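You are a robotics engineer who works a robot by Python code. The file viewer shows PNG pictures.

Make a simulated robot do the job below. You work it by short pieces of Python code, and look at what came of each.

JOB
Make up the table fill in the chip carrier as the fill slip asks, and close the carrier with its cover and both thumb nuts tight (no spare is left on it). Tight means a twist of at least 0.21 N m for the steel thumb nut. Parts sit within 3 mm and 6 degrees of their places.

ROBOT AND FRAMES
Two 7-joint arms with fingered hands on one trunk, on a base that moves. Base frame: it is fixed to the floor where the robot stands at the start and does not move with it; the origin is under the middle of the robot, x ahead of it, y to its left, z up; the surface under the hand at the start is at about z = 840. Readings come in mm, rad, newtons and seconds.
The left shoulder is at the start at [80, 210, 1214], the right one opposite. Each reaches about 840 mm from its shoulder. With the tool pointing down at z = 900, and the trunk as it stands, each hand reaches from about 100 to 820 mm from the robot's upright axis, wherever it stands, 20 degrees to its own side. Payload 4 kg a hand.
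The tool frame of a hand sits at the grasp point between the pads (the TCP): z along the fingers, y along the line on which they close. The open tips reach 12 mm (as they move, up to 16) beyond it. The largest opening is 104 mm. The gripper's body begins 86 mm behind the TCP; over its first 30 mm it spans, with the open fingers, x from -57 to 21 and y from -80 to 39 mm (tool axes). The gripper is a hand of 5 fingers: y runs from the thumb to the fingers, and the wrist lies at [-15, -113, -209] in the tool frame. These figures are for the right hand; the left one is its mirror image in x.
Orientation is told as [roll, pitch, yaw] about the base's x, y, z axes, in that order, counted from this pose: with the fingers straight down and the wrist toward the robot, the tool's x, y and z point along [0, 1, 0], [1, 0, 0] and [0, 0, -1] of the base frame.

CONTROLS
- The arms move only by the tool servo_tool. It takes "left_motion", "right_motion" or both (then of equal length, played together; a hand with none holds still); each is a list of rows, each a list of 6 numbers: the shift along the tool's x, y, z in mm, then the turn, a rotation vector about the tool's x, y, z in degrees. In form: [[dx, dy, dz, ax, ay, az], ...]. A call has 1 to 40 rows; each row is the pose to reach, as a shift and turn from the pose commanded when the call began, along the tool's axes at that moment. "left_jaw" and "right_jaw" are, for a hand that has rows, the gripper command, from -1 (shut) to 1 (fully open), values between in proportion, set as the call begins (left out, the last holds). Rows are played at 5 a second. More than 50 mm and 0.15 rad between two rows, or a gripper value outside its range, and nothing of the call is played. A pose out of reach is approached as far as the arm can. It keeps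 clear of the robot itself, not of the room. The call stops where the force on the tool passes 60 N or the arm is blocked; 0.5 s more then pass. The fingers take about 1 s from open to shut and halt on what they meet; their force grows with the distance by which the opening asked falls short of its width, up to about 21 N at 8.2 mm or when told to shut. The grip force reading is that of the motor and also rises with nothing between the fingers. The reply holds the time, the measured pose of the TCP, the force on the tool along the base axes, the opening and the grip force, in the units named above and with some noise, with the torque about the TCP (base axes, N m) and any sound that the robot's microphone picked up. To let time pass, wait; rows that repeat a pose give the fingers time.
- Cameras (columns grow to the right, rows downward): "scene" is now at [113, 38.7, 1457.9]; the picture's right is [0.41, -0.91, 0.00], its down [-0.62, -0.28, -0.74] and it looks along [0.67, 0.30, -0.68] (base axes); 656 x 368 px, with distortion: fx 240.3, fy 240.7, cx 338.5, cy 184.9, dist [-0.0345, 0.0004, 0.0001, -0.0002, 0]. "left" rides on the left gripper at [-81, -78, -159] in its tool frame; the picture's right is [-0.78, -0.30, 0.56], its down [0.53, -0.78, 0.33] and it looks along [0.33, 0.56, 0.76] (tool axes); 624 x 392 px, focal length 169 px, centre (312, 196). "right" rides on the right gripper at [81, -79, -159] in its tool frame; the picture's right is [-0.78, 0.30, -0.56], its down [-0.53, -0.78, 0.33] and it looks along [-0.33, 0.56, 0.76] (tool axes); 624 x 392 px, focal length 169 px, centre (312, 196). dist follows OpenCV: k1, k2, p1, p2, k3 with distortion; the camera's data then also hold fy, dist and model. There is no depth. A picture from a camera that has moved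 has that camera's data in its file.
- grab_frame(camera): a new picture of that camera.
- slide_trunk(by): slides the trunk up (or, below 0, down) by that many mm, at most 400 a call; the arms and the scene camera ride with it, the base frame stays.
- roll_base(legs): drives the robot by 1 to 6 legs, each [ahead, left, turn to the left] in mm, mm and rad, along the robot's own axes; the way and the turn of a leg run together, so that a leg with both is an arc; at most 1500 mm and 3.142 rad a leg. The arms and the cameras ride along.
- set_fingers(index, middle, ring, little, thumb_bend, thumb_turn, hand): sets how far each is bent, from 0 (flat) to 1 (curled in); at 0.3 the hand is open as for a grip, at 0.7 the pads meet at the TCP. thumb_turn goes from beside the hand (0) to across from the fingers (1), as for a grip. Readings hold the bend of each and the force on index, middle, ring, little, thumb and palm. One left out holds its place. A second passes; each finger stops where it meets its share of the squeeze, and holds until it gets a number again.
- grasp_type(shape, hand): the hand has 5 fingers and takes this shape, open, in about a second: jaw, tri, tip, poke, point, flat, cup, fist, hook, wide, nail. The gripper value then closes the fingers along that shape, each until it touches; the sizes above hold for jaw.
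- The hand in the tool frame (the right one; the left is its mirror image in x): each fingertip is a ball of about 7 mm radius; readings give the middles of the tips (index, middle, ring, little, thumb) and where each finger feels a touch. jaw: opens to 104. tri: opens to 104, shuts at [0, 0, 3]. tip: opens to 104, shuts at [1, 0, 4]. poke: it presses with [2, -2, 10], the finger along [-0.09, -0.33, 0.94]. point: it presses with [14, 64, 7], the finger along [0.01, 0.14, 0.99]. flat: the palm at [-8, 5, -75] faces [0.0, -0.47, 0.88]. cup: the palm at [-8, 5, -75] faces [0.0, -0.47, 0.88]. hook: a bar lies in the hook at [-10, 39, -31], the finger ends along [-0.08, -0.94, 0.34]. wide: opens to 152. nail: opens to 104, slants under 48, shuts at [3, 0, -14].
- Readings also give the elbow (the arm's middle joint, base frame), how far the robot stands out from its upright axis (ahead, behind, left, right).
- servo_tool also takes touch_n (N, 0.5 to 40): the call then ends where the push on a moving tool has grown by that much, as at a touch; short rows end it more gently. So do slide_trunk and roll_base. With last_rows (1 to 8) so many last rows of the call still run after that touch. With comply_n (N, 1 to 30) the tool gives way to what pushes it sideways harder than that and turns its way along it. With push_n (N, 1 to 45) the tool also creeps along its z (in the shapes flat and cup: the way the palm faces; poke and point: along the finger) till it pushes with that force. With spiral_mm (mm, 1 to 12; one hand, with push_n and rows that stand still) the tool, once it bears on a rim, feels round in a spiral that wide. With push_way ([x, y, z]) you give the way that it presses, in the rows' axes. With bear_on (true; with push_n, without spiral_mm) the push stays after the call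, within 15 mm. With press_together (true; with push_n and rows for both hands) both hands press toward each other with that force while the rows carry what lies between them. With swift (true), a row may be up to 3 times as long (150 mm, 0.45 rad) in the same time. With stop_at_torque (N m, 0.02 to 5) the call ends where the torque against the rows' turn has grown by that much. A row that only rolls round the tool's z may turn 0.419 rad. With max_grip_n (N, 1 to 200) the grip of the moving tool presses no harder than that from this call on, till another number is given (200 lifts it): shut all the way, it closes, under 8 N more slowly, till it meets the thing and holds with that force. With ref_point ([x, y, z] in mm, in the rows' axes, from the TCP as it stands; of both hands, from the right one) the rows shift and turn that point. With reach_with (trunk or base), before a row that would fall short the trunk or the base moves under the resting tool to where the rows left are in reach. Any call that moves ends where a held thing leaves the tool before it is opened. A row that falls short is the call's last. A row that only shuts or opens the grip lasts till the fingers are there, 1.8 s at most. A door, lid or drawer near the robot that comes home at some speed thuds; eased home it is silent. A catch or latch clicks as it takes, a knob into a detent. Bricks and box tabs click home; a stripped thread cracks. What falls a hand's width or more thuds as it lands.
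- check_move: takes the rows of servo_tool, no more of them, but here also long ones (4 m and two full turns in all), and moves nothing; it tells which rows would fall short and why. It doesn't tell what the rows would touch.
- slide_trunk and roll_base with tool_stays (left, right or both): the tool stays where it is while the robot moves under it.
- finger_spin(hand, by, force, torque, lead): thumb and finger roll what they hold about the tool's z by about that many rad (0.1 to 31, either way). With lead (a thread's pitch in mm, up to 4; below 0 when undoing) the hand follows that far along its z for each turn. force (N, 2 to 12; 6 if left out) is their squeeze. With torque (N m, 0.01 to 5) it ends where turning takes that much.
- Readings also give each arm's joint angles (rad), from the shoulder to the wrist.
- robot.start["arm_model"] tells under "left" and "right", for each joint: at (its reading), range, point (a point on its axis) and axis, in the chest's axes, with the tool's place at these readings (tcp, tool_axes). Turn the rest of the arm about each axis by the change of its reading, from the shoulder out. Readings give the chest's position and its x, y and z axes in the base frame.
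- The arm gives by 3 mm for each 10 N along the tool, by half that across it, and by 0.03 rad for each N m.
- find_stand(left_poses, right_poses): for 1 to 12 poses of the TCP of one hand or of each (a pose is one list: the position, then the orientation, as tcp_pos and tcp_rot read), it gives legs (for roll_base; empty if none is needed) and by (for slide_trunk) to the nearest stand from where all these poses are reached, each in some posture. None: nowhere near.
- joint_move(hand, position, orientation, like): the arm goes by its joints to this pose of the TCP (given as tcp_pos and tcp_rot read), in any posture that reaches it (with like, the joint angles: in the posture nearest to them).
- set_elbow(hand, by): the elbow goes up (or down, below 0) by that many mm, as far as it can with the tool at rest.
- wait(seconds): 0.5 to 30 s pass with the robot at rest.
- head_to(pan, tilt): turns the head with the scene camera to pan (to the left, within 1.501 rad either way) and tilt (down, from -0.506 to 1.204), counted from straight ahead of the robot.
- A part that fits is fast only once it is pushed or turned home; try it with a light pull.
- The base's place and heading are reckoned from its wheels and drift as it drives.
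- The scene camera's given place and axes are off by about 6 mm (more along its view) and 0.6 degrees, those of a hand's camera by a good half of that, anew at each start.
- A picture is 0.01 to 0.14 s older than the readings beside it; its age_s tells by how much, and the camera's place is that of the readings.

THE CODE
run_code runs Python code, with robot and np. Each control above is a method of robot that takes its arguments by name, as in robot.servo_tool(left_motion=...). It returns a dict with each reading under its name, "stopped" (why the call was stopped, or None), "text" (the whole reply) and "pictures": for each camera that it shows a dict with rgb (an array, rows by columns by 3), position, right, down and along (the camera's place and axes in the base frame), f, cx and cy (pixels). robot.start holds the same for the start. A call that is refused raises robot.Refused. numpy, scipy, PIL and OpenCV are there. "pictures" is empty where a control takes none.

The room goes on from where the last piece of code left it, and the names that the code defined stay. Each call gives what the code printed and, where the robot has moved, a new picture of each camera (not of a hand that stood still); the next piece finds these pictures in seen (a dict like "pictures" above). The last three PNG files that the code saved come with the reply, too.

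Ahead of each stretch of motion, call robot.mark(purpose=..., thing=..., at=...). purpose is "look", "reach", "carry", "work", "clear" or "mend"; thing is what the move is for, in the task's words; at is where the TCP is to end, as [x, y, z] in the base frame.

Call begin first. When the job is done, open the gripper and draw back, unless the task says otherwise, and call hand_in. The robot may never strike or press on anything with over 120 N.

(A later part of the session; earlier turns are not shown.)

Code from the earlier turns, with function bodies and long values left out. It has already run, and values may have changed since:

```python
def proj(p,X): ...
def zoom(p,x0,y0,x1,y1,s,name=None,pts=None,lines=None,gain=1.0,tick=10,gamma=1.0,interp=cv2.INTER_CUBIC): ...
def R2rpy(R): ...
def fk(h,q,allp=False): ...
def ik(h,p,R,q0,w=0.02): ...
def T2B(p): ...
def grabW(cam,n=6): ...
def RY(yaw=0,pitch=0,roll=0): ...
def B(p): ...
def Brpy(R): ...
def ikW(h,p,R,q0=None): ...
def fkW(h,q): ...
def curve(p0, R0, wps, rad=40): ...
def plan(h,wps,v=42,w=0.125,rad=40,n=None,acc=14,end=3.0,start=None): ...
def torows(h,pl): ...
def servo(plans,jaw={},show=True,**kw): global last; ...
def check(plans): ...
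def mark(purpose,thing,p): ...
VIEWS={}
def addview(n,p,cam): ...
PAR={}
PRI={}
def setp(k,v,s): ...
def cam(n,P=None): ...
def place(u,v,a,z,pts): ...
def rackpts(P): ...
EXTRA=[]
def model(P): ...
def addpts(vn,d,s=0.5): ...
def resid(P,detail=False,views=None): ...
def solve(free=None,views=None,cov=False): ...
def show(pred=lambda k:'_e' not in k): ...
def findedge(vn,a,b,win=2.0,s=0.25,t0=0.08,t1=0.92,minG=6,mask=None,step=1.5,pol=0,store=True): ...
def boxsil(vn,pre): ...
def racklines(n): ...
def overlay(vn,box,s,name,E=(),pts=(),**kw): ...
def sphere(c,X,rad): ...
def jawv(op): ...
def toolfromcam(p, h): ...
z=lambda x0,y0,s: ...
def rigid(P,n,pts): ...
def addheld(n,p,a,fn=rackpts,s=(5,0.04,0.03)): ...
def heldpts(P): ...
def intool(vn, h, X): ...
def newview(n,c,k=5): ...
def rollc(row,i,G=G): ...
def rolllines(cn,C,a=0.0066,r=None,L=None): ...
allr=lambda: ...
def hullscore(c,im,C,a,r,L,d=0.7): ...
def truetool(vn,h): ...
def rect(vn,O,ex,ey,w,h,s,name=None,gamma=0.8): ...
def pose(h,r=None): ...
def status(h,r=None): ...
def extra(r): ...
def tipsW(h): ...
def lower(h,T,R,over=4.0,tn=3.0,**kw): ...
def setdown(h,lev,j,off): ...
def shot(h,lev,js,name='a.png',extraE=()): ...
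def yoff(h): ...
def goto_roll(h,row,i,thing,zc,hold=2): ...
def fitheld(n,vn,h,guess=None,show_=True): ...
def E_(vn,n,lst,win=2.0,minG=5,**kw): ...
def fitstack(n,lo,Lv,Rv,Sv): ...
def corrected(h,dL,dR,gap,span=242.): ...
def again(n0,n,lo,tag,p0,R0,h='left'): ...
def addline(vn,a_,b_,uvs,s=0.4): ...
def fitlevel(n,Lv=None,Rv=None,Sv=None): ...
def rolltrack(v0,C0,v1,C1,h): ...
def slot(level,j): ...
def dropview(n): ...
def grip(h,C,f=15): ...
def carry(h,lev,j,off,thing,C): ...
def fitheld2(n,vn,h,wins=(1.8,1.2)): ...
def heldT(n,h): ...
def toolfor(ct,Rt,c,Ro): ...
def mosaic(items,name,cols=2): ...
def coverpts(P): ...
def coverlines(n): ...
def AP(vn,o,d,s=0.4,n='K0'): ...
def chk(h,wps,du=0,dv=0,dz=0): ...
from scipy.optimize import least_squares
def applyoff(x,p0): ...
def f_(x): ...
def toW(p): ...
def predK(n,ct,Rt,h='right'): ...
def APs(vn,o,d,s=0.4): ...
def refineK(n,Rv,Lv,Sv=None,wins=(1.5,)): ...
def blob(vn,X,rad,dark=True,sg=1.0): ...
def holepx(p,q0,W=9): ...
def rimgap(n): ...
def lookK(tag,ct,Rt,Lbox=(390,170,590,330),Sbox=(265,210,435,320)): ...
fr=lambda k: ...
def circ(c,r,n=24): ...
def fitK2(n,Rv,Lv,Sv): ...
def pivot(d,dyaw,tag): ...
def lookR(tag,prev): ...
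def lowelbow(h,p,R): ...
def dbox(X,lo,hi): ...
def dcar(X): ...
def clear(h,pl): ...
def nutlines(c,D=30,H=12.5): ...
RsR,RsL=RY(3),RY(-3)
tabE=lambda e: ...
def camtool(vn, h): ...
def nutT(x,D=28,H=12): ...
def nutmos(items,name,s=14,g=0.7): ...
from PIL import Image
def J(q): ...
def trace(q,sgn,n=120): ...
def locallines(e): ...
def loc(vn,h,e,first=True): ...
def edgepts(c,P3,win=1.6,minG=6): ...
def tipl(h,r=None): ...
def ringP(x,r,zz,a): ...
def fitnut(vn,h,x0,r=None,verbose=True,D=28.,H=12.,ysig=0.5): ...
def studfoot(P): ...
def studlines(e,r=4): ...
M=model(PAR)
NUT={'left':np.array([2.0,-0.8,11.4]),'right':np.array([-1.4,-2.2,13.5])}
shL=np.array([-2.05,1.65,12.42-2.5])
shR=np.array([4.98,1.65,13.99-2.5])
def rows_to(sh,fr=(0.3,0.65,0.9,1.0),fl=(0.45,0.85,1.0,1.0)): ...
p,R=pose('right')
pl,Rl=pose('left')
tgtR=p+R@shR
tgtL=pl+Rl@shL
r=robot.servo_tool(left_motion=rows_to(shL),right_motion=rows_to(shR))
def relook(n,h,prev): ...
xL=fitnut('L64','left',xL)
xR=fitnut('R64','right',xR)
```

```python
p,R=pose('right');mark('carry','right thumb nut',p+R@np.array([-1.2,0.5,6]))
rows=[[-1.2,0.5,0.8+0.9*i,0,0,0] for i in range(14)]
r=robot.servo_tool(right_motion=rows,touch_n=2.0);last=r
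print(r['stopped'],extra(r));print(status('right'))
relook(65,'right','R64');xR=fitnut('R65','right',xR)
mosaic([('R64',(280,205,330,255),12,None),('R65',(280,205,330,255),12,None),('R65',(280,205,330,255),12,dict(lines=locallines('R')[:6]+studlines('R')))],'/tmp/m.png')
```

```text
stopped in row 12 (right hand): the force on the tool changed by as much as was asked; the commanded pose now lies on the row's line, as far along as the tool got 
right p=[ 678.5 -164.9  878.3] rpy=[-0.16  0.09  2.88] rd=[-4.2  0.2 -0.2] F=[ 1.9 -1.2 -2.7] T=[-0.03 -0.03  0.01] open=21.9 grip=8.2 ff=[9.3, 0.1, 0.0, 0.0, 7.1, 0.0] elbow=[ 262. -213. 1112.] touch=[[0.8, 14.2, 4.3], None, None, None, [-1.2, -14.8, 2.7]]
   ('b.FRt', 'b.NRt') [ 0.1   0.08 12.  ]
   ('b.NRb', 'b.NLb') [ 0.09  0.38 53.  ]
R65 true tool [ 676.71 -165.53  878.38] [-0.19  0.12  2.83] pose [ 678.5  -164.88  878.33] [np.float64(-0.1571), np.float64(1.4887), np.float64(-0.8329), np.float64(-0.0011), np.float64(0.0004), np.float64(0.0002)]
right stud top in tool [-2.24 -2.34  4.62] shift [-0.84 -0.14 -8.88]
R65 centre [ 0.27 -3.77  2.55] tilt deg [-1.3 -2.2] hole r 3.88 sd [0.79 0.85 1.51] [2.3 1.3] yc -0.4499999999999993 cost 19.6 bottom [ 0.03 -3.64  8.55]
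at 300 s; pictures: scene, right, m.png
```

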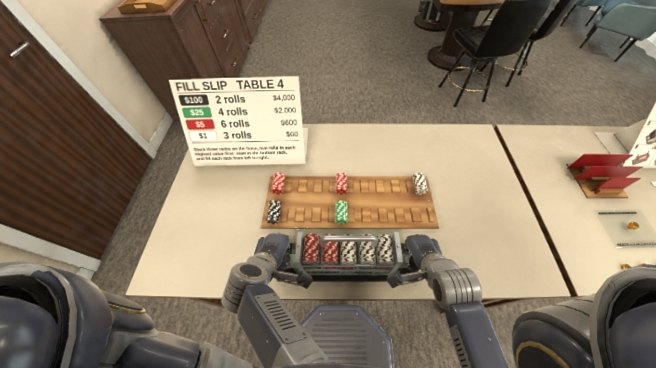

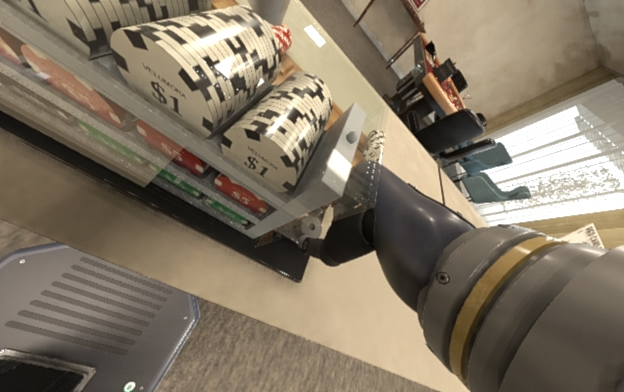

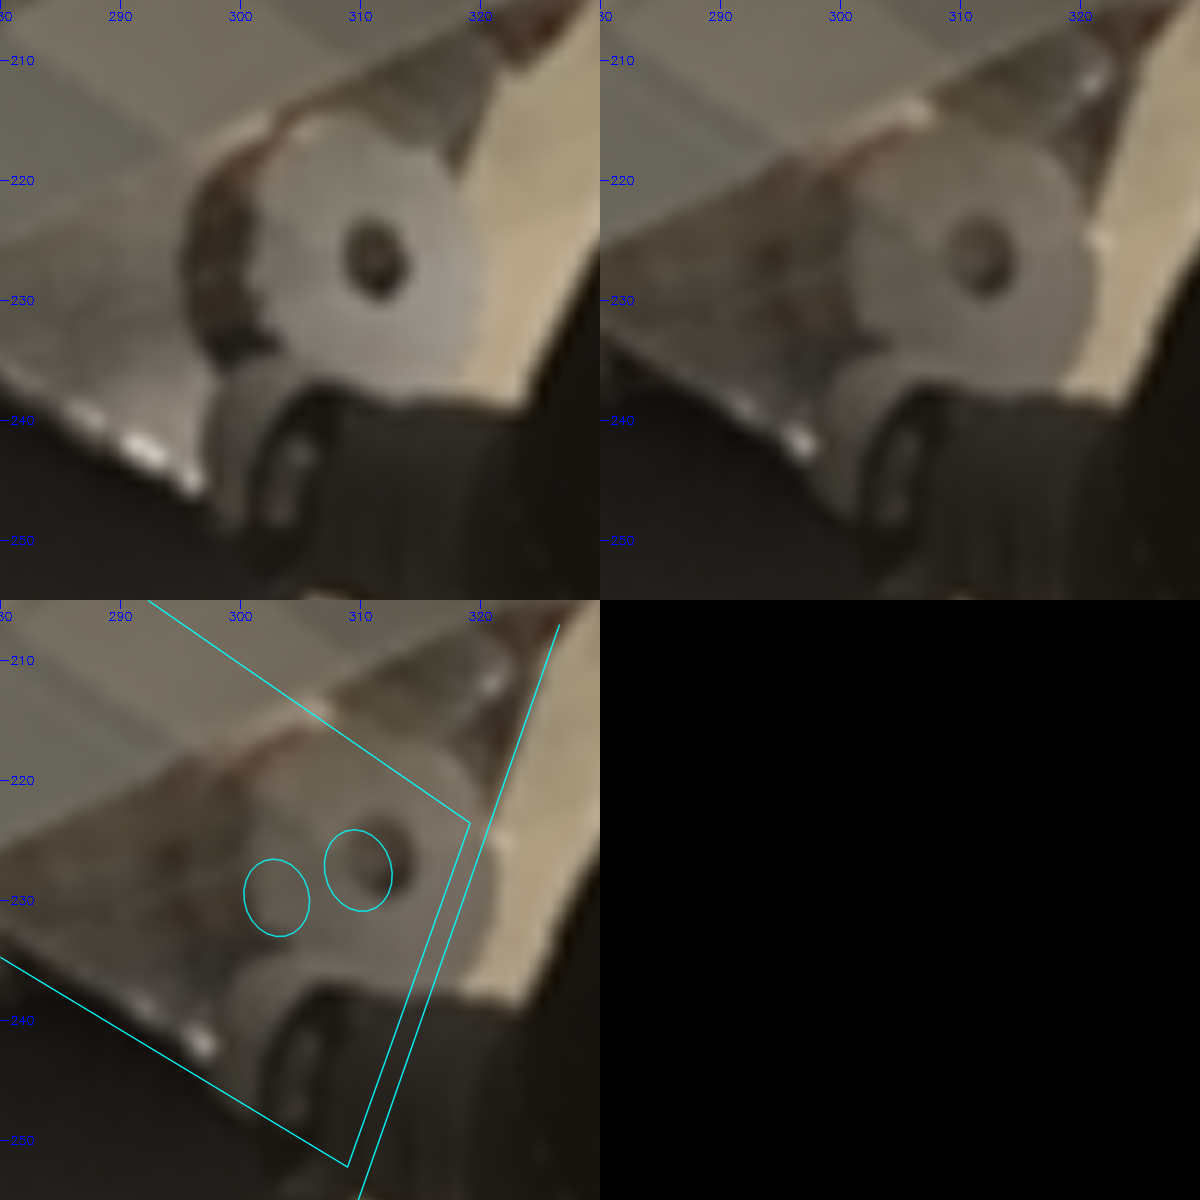

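```python
p,R=pose('right');mark('work','right thumb nut',p+np.array([0,0,-3]))
r=robot.finger_spin(hand='right',by=6.28,force=6,lead=3.0);last=r
print(r['clock'],r['stopped'],extra(r));print(status('right'));print(r['right_fingertips'])
relook(66,'right','R65')
mosaic([('R65',(280,205,330,255),12,None),('R66',(280,205,330,255),12,None),('R66',(280,205,330,255),12,dict(lines=locallines('R')[:6]+studlines('R')))],'/tmp/m.png')
```

```text
320.5 None fingers rolled: 6.248 | strokes: 10
right p=[ 678.1 -165.8  878. ] rpy=[-0.28  0.13  2.92] rd=[-4.3  1.  -0.9] F=[-0.3 -0.9 -0.5] T=[0.03 0.05 0.04] open=26.5 grip=0.0 ff=[0.0, 0.0, 0.1, 0.0, 0.0, 0.0] elbow=[ 262. -210. 1113.] touch=None
[[4.3, 22.3, 4.3], [-9.0, -3.1, -50.9], [-24.4, -5.8, -59.0], [-37.5, -6.7, -65.2], [-5.8, -23.4, 3.5]]
   ('b.NRb', 'b.NLb') [ 0.02  0.38 51.  ]
R66 true tool [ 676.39 -166.47  878.11] [-0.31  0.16  2.83] pose [ 678.1  -165.76  878.02] [np.float64(-0.0919), np.float64(1.3627), np.float64(-0.7619), np.float64(-0.0014), np.float64(0.0007), np.float64(0.0009)]
right stud top in tool [-1.3  -1.98  4.35] shift [ 0.1   0.22 -9.15]
at 321 s; pictures: scene, right, m.png
```

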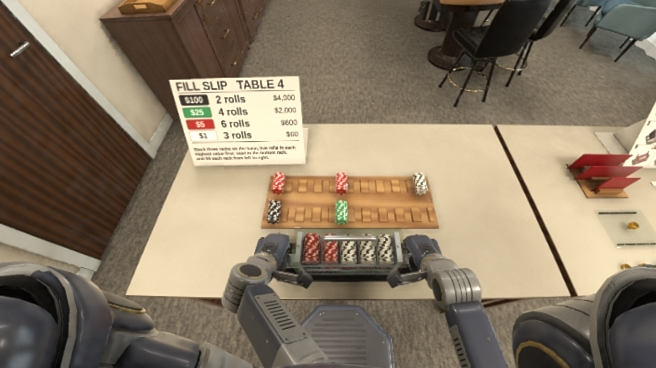

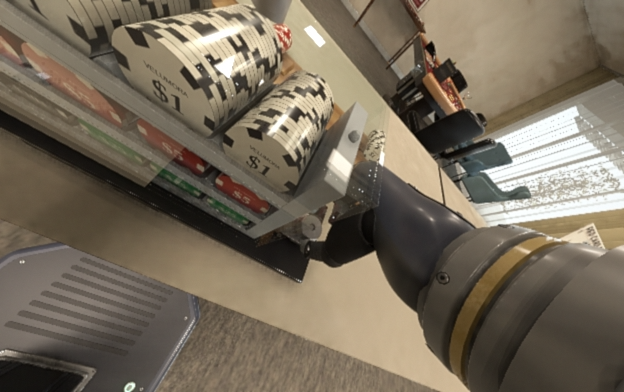

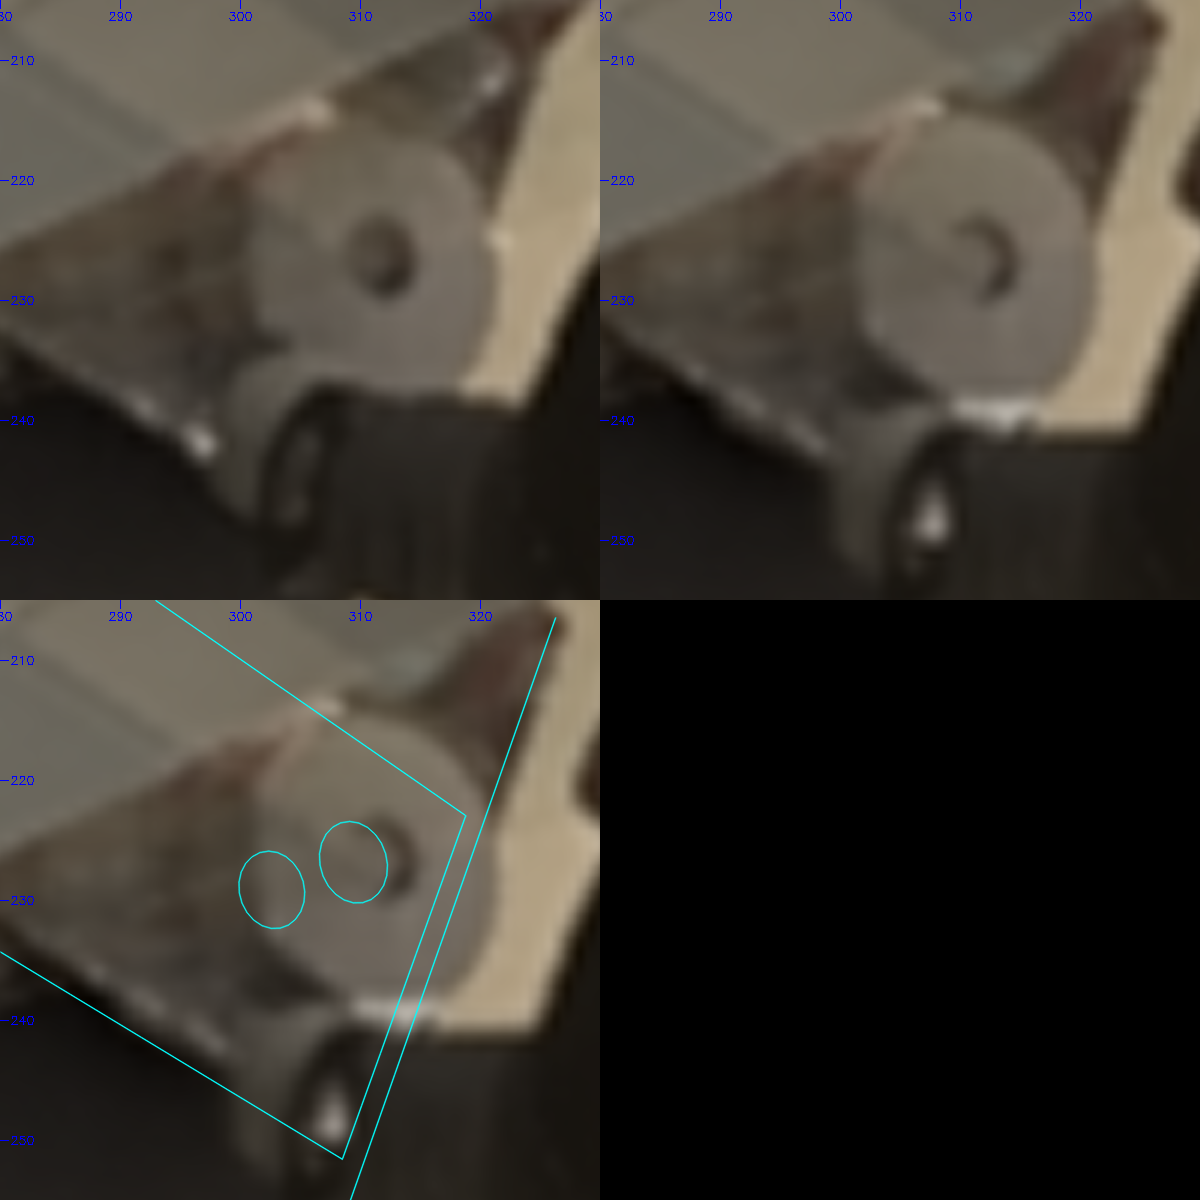

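```python
def nutW(vn,e,zb,D=28,H=12):
    M=model(PAR);c=M['b.stud'+e];return [circ(np.r_[c[:2],zb+H],D/2,48),circ(np.r_[c[:2],zb],D/2,48),circ(np.r_[c[:2],zb+H],4)]
def fittop(vn,e,z0=877,arcs=None,verbose=True):
    c=cam(vn);M=model(PAR);s0=M['b.stud'+e];x=np.array([0,0,z0],float);sg=1 if e=='R' else -1
    def ring(x,r,a): return np.c_[s0[0]+x[0]+r*np.cos(a),s0[1]+x[1]+sg*r*np.sin(a),np.full(len(a),x[2])]
    arcs=arcs or [(14,np.radians(np.linspace(-150,-30,20))),(13.8,np.radians(np.linspace(70,140,12)))]
    for it in range(4):
        obs=[]
        for rr,a in arcs:
            pts,G,o=edgepts(c,ring(x,rr,a),win=2.0 if it<2 else 1.0);ok=G>4;obs.append((rr,a[ok],pts[ok]))
        def f(p):
            out=[]
            for rr,a,pts in obs:
                q=proj(c,ring(p,rr,a));tg=proj(c,ring(p,rr,a+0.01))-q;tg/=np.linalg.norm(tg,axis=1,keepdims=True)
                out.append(((pts-q)*np.c_[-tg[:,1],tg[:,0]]).sum(1)/0.4)
            return np.r_[np.concatenate(out),p[:2]/0.15]
        x=least_squares(f,x,loss='soft_l1').x
    if verbose: print(vn,'nut top z',x[2].round(2),'xy off',x[:2].round(2))
    return x
a=fittop('R65','R');b=fittop('R66','R')
ims=[]
for vn,x in(('R65',a),('R66',b)):
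    ims.append(zoom(cam(vn),290,208,326,244,17,gamma=0.9,gain=1.6));ims.append(zoom(cam(vn),290,208,326,244,17,gamma=0.9,gain=1.6,lines=nutW(vn,'R',x[2]-12)+studlines('R')[1:]))
Image.fromarray(np.vstack([np.hstack(ims[:2]),np.hstack(ims[2:])])).save('/tmp/m.png')
print(last['text'])
```

```text
R65 nut top z 878.93 xy off [0.03 1.12]
R66 nut top z 879.1 xy off [-0.77 -0.04]
clock: 320.5
left_tcp_pos: [607.5, 333.5, 886.2]
left_tcp_rot: [0.006, -0.004, 0.188]
left_wrist_force: [-0.4, 0.1, 0.2]
left_ft_torque: [-0.02, 0.04, 0.02]
left_opening: 21.6
left_grip_force: 8.0
left_shape: tip
left_bend: [0.6, 1.0, 1.0, 1.0, 0.61, 1.0]
left_finger forces: [7.6, 0.1, 0.0, 0.0, 7.6, 0.1]
left_fingertips: [[0.6, 19.2, 4.8], [8.6, -2.2, -58.4], [26.0, -3.3, -65.1], [37.6, -6.0, -69.8], [-1.3, -20.6, 2.9]]
left_touch: [[1.6, 14.5, 4.5], -, -, -, [1.2, -14.4, 3.5]]
left_joint angles: [1.285, -1.038, -0.503, 2.089, 0.208, -0.82, -1.26]
left_elbow: [364.4, 77.0, 1198.7]
right_tcp_pos: [693.7, 0.1, 877.1]
right_tcp_rot: [-0.003, 0.001, 0.293]
right_wrist_force: [-0.1, -0.9, -0.5]
right_ft_torque: [0.02, 0.06, 0.04]
right_opening: 26.5
right_grip_force: 0.0
right_shape: tip
right_bend: [0.57, 0.95, 0.98, 0.99, 0.61, 1.0]
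right_finger forces: [0.0, 0.0, 0.1, 0.0, 0.0, 0.0]
right_fingertips: [[4.3, 22.3, 4.3], [-9.0, -3.1, -50.9], [-24.4, -5.8, -59.0], [-37.5, -6.7, -65.2], [-5.8, -23.4, 3.5]]
right_joint angles: [-0.18, -0.648, 0.108, 2.072, 0.03, -0.782, 0.054]
right_elbow: [304.5, -142.0, 1113.2]
trunk travel left (down, up): [-713.0, 127.0]
robot x, y, heading: [359.4, 120.3, 0.247]
stands out: [344.0, 270.0, 294.0, 293.0]
chest position: [357.7, 119.4, 1336.5]
chest axes: [[0.9696, 0.2447, -0.0005], [-0.2447, 0.9696, 0.0007], [0.0007, -0.0006, 1.0]]
head pan, tilt: [0.0, 0.998]
fingers rolled: 6.248
strokes: 10
at 321 s; pictures: m.png
```

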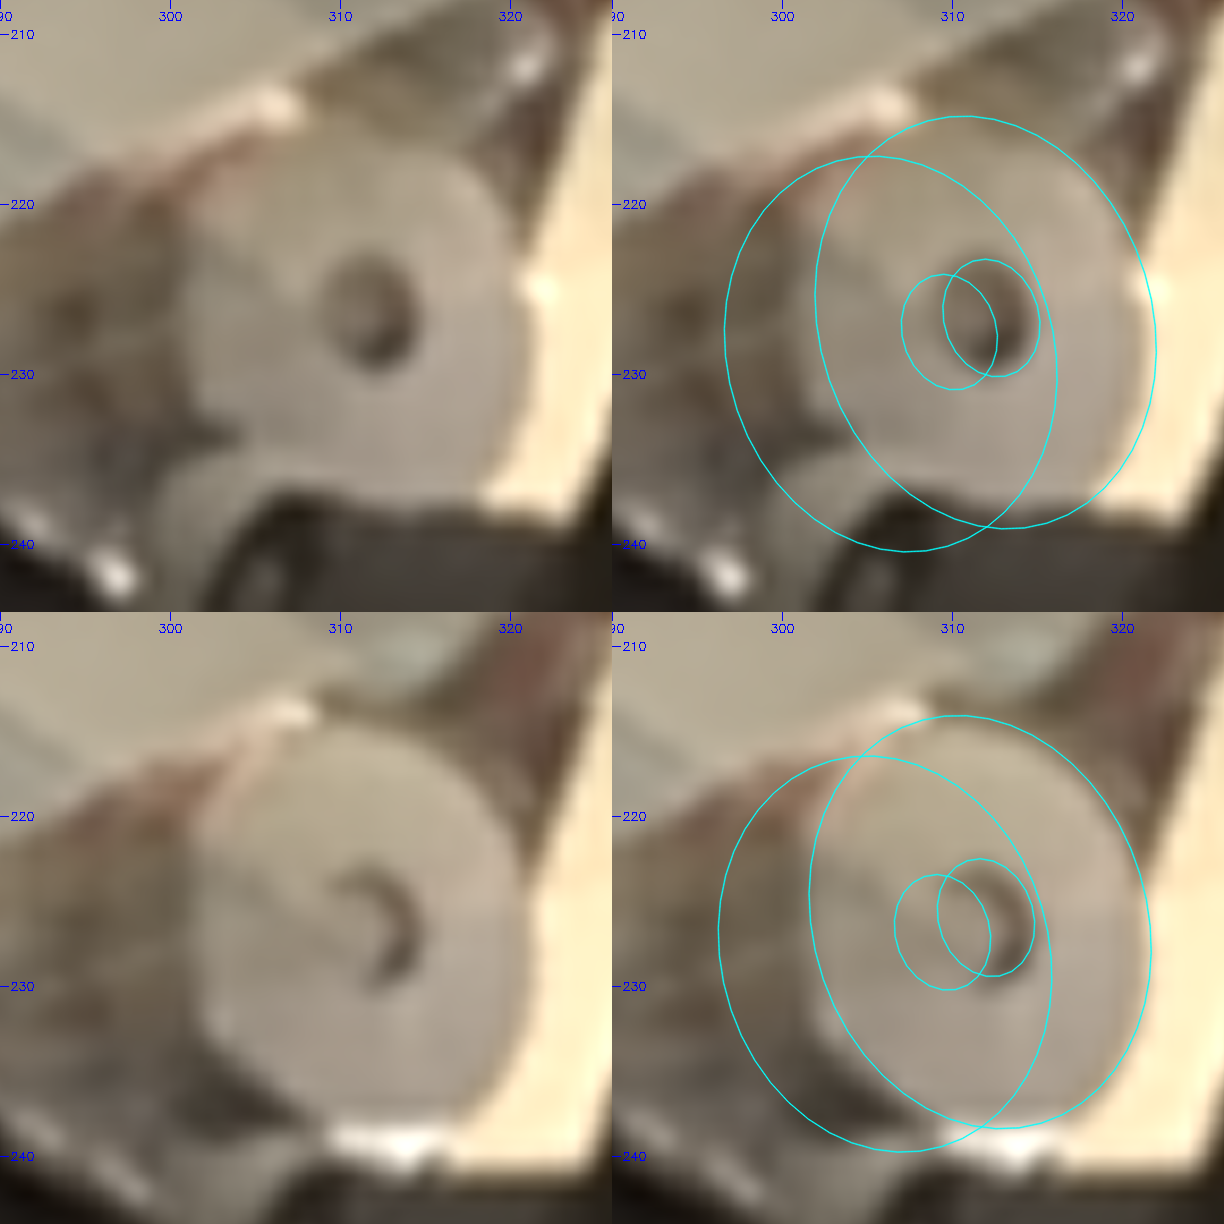

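```python
p,R=pose('right');mark('work','right thumb nut',p+np.array([0,0,-4]))
r=robot.finger_spin(hand='right',by=12.57,force=8,lead=2.0);last=r
print(r['clock'],r['stopped'],extra(r));print(status('right'));print(r['right_fingertips'],r['right_tcp_pos'])
def loc(vn,h,e,first=True):
    o='R' if e=='L' else 'L'
    for it in range(3):
        w=3.0 if (it==0 and first) else 1.5
        E_(vn,'b',[('F'+e+'t','N'+e+'t',0.84,0.97),('N'+e+'t','F'+e+'t',0.62,0.8),('N'+e+'b','N'+o+'b',0.02,0.5)],win=w,minG=8)
        solve(lambda k:k.startswith(vn+'_e'),[vn])
    d=resid(PAR,True,[vn])
    for k,v in d.items(): print('  ',k[1:],np.round(v,2))
    t,R=truetool(vn,h);print(vn,'true tool',t.round(2),np.degrees(R2rpy(R)).round(2))
loc('R65','right','R',False);loc('R66','right','R',False)
relook(67,'right','R66')
ims=[]
for vn in('R65','R66','R67'):
    x=fittop(vn,'R',877 if vn!='R67' else 874)
    ims.append(np.vstack([zoom(cam(vn),292,208,326,244,13,gamma=0.9,gain=1.6),zoom(cam(vn),292,208,326,244,13,gamma=0.9,gain=1.6,lines=nutW(vn,'R',x[2]-12)+studlines('R')[1:]+locallines('R')[4:5])]))
Image.fromarray(np.hstack(ims)).save('/tmp/m.png')
```

```text
358.7 None fingers rolled: 12.601 | strokes: 18
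right p=[ 677.5 -164.7  874.5] rpy=[-0.21  0.13  2.94] rd=[-2.7  1.4 -1.4] F=[-0.3 -0.3 -0.2] T=[-0.01 -0.02 -0.03] open=26.9 grip=0.1 ff=[0.0, 0.1, 0.1, 0.0, 0.1, 0.0] elbow=[ 262. -211. 1112.] touch=None
[[8.9, 21.8, 3.8], [-8.0, -2.9, -50.7], [-24.8, -6.3, -57.2], [-36.0, -7.2, -64.6], [-9.8, -21.8, 4.8]] [694.3, 1.8, 873.1]
   ('b.FRt', 'b.NRt') [0.2  0.09 8.  ]
   ('b.NRt', 'b.FRt') [0.31 0.55 5.  ]
   ('b.NRb', 'b.NLb') [ 0.11  0.5  52.  ]
R65 true tool [ 676.68 -165.34  878.27] [-0.19  0.13  2.84]
   ('b.FRt', 'b.NRt') [-0.02  0.07  8.  ]
   ('b.NRt', 'b.FRt') [0.36 0.51 6.  ]
   ('b.NRb', 'b.NLb') [ 0.02  0.56 51.  ]
R66 true tool [ 676.43 -164.93  877.24] [-0.24  0.17  2.87]
   ('b.FRt', 'b.NRt') [0.15 0.14 8.  ]
   ('b.NRt', 'b.FRt') [0.15 0.22 8.  ]
   ('b.NRb', 'b.NLb') [ 0.02  0.56 45.  ]
R67 true tool [ 675.98 -164.11  873.93] [-0.17  0.16  2.87]
right stud top in tool [-3.7  -1.69  0.18] shift [ -2.3    0.51 -13.32]
R65 nut top z 878.74 xy off [0.02 1.27]
R66 nut top z 875.85 xy off [-0.1   0.04]
R67 nut top z 871.91 xy off [-0.18  0.04]
at 359 s; pictures: scene, right, m.png
```

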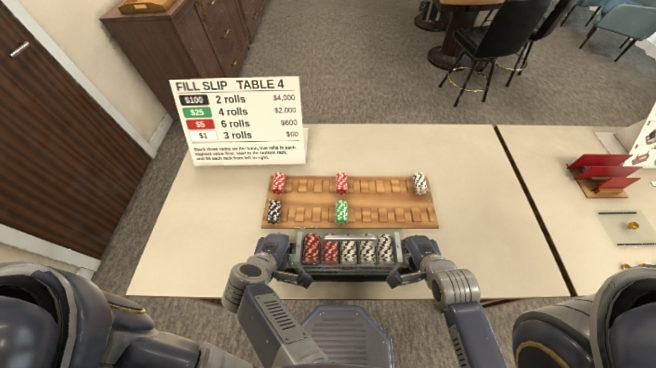

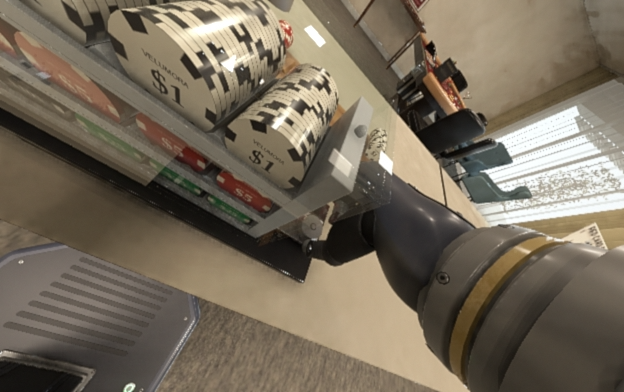

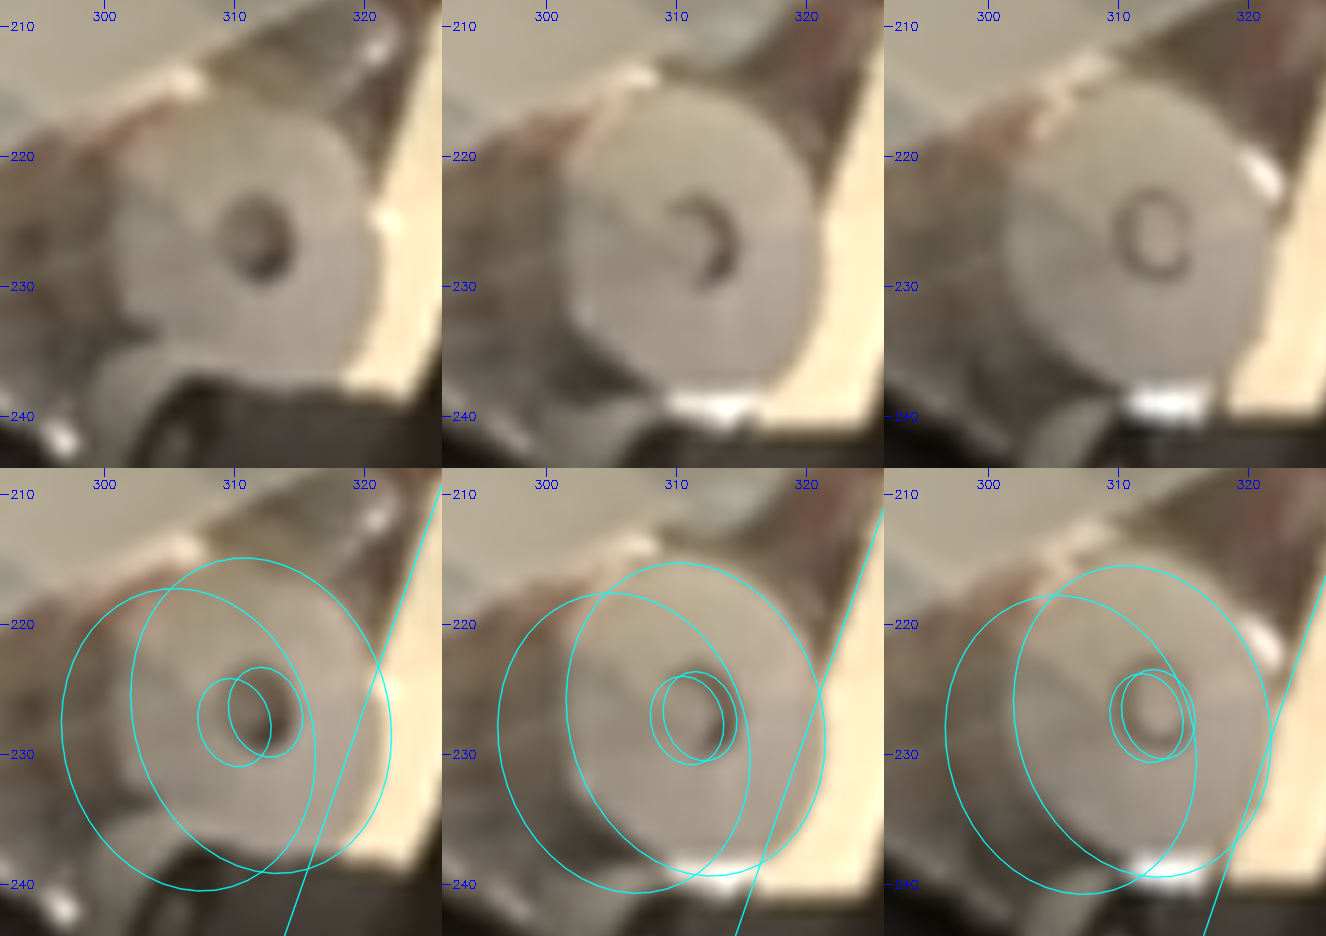

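```python
p,R=pose('right');mark('work','right thumb nut',p+np.array([0,-2,-2.3]))
r=robot.servo_tool(right_motion=[[-2.0,0,0.3,0,0,0]]);last=r;print(status('right'))
r=robot.finger_spin(hand='right',by=10.0,force=10,lead=1.6);last=r
print(r['clock'],r['stopped'],extra(r));print(status('right'));print(r['right_fingertips'],r['right_tcp_pos'])
relook(68,'right','R67')
ims=[]
for vn in('R66','R67','R68'):
    x=fittop(vn,'R',876 if vn=='R66' else 872)
    ims.append(np.vstack([zoom(cam(vn),292,208,326,244,13,gamma=0.9,gain=1.6),zoom(cam(vn),292,208,326,244,13,gamma=0.9,gain=1.6,lines=nutW(vn,'R',x[2]-12)+studlines('R')[1:]+locallines('R')[4:5])]))
Image.fromarray(np.hstack(ims)).save('/tmp/m.png')
```

```text
right p=[ 677.  -167.2  873. ] rpy=[-0.16  0.16  2.84] rd=[-3.3  0.5 -1.1] F=[-0.2  0.3 -0.1] T=[0.01 0.02 0.  ] open=30.8 grip=0.1 ff=[0.0, 0.1, 0.1, 0.1, 0.0, 0.0] elbow=[ 263. -212. 1109.] touch=None
414.0 the grip shut on nothing fingers rolled: 3.229 | strokes: 6
right p=[ 684.6 -172.1  881.8] rpy=[ 0.68 -1.31 30.29] rd=[-3.8 -0.1  1.3] F=[ 0.3  0.  -1.7] T=[ 0.01 -0.04 -0.02] open=2.4 grip=9.2 ff=[9.9, 0.0, 0.0, 0.0, 10.0, 0.0] elbow=[ 289. -279. 1105.] touch=[[2.9, 10.0, 11.7], None, None, None, [1.7, -19.3, 12.2]]
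[[2.5, 6.9, 4.3], [-7.9, -1.5, -58.8], [-24.4, -5.8, -64.7], [-37.3, -5.7, -71.0], [0.7, -16.5, 3.7]] [702.2, -5.4, 883.1]
   ('b.FRt', 'b.NRt') [-0.06  0.05  9.  ]
   ('b.NRb', 'b.NLb') [-0.1   0.12 59.  ]
R68 true tool [ 684.07 -171.63  881.35] [ 0.73 -1.33 30.21]
right stud top in tool [ 7.96 -6.59  7.53] shift [ 9.36 -4.39 -5.97]
R66 nut top z 875.86 xy off [-0.1   0.04]
R67 nut top z 871.91 xy off [-0.19  0.04]
R68 nut top z 871.72 xy off [0.02 1.24]
at 414 s; pictures: scene, right, m.png
```

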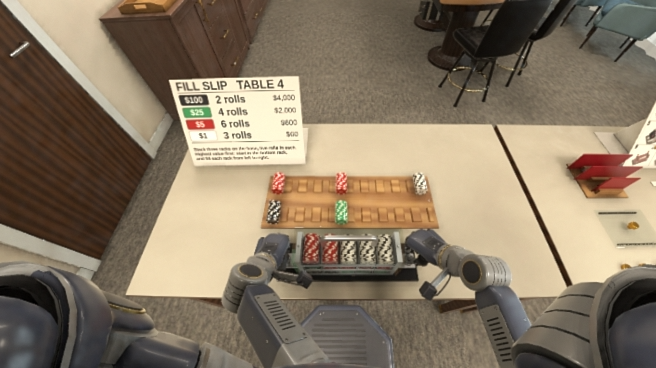

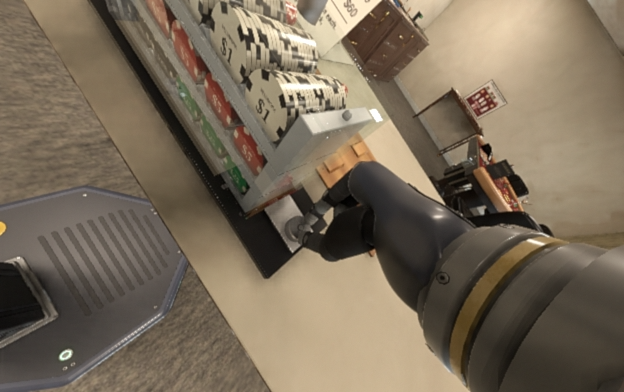

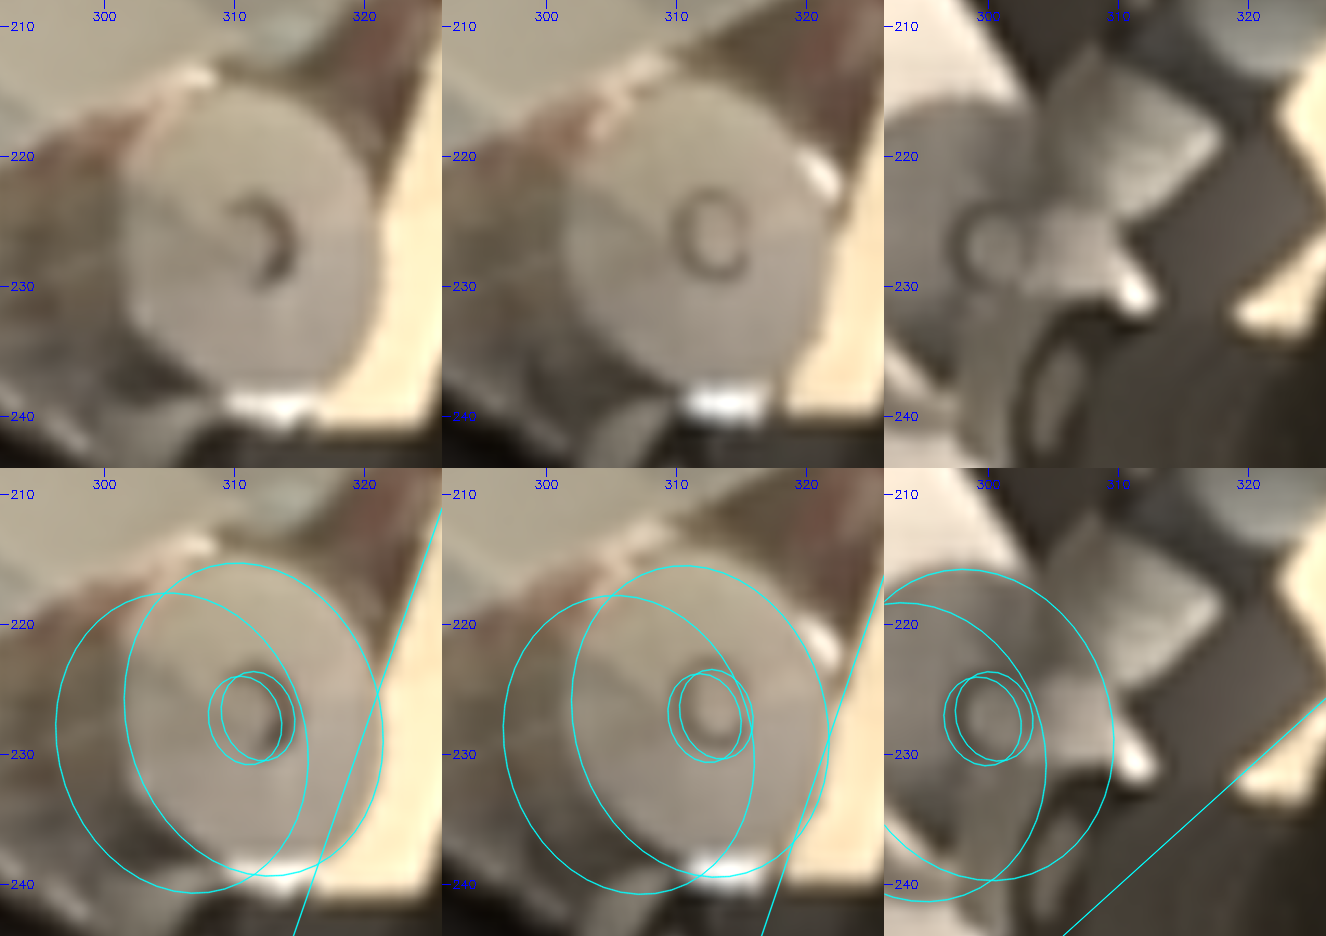

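```python
print(last['text'])
newview('S68','scene',6);newview('L68','left',6)
mosaic([('S63',(240,160,480,310),5,None),('S68',(240,160,480,310),5,None)],'/tmp/m.png',1)
mosaic([('R68',(230,150,380,290),8,dict(lines=locallines('R')))],'/tmp/m2.png',1)
mosaic([('L64',(280,180,400,300),5,None),('L68',(280,180,400,300),5,None)],'/tmp/m3.png',2)
print(status('left'))
```

```text
clock: 414.0
left_tcp_pos: [607.7, 333.3, 886.3]
left_tcp_rot: [0.006, -0.004, 0.188]
left_wrist_force: [0.0, 0.7, 0.3]
left_mean force: [0.03, 0.07, -0.73]
left_ft_torque: [0.0, 0.0, 0.02]
left_opening: 21.5
left_grip_force: 8.3
left_shape: tip
left_bend: [0.6, 1.0, 1.0, 1.0, 0.61, 1.0]
left_finger forces: [7.4, 0.0, 0.0, 0.0, 7.5, 0.1]
left_fingertips: [[0.4, 19.0, 3.8], [8.6, -2.2, -58.4], [26.0, -3.3, -65.1], [37.6, -6.0, -69.8], [-0.3, -20.3, 3.3]]
left_touch: [[0.8, 13.3, 4.5], -, -, -, [0.2, -15.2, 3.4]]
left_joint angles: [1.285, -1.038, -0.503, 2.089, 0.208, -0.82, -1.26]
left_elbow: [364.4, 77.0, 1198.7]
right_tcp_pos: [702.2, -5.4, 883.1]
right_tcp_rot: [0.011, -0.025, 0.772]
right_wrist_force: [0.3, 0.1, -1.7]
right_mean force: [-0.13, -0.69, 1.29]
right_ft_torque: [0.02, -0.04, -0.02]
right_opening: 2.4
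right_grip_force: 9.2
right_shape: tip
right_bend: [0.67, 1.0, 1.0, 1.0, 0.66, 1.0]
right_finger forces: [9.9, 0.0, 0.0, 0.0, 10.0, 0.0]
right_fingertips: [[2.5, 6.9, 4.3], [-7.9, -1.5, -58.8], [-24.4, -5.8, -64.7], [-37.3, -5.7, -71.0], [0.7, -16.5, 3.7]]
right_touch: [[2.9, 10.0, 11.7], -, -, -, [1.7, -19.3, 12.2]]
right_joint angles: [-0.576, -0.644, 0.557, 2.004, 0.702, -0.864, -0.611]
right_elbow: [346.9, -201.9, 1105.4]
trunk travel left (down, up): [-713.0, 127.0]
robot x, y, heading: [359.4, 120.3, 0.247]
stands out: [356.0, 270.0, 293.0, 366.0]
chest position: [358.0, 119.1, 1336.5]
chest axes: [[0.9696, 0.2447, -0.0007], [-0.2446, 0.9696, 0.001], [0.0009, -0.0008, 1.0]]
head pan, tilt: [0.0, 0.998]
fingers rolled: 3.229
strokes: 6
stopped: the grip shut on nothing
left p=[673.2 181.5 887.3] rpy=[ 0.23 -0.24 -3.04] rd=[-3.7 -2.2 -1. ] F=[0.2 0.7 0.3] T=[0.   0.   0.02] open=21.5 grip=8.3 ff=[7.4, 0.0, 0.0, 0.0, 7.5, 0.1] elbow=[ 372.  -12. 1199.] touch=[[0.8, 13.3, 4.5], None, None, None, [0.2, -15.2, 3.4]]
at 414 s; pictures: m.png, m2.png, m3.png
```

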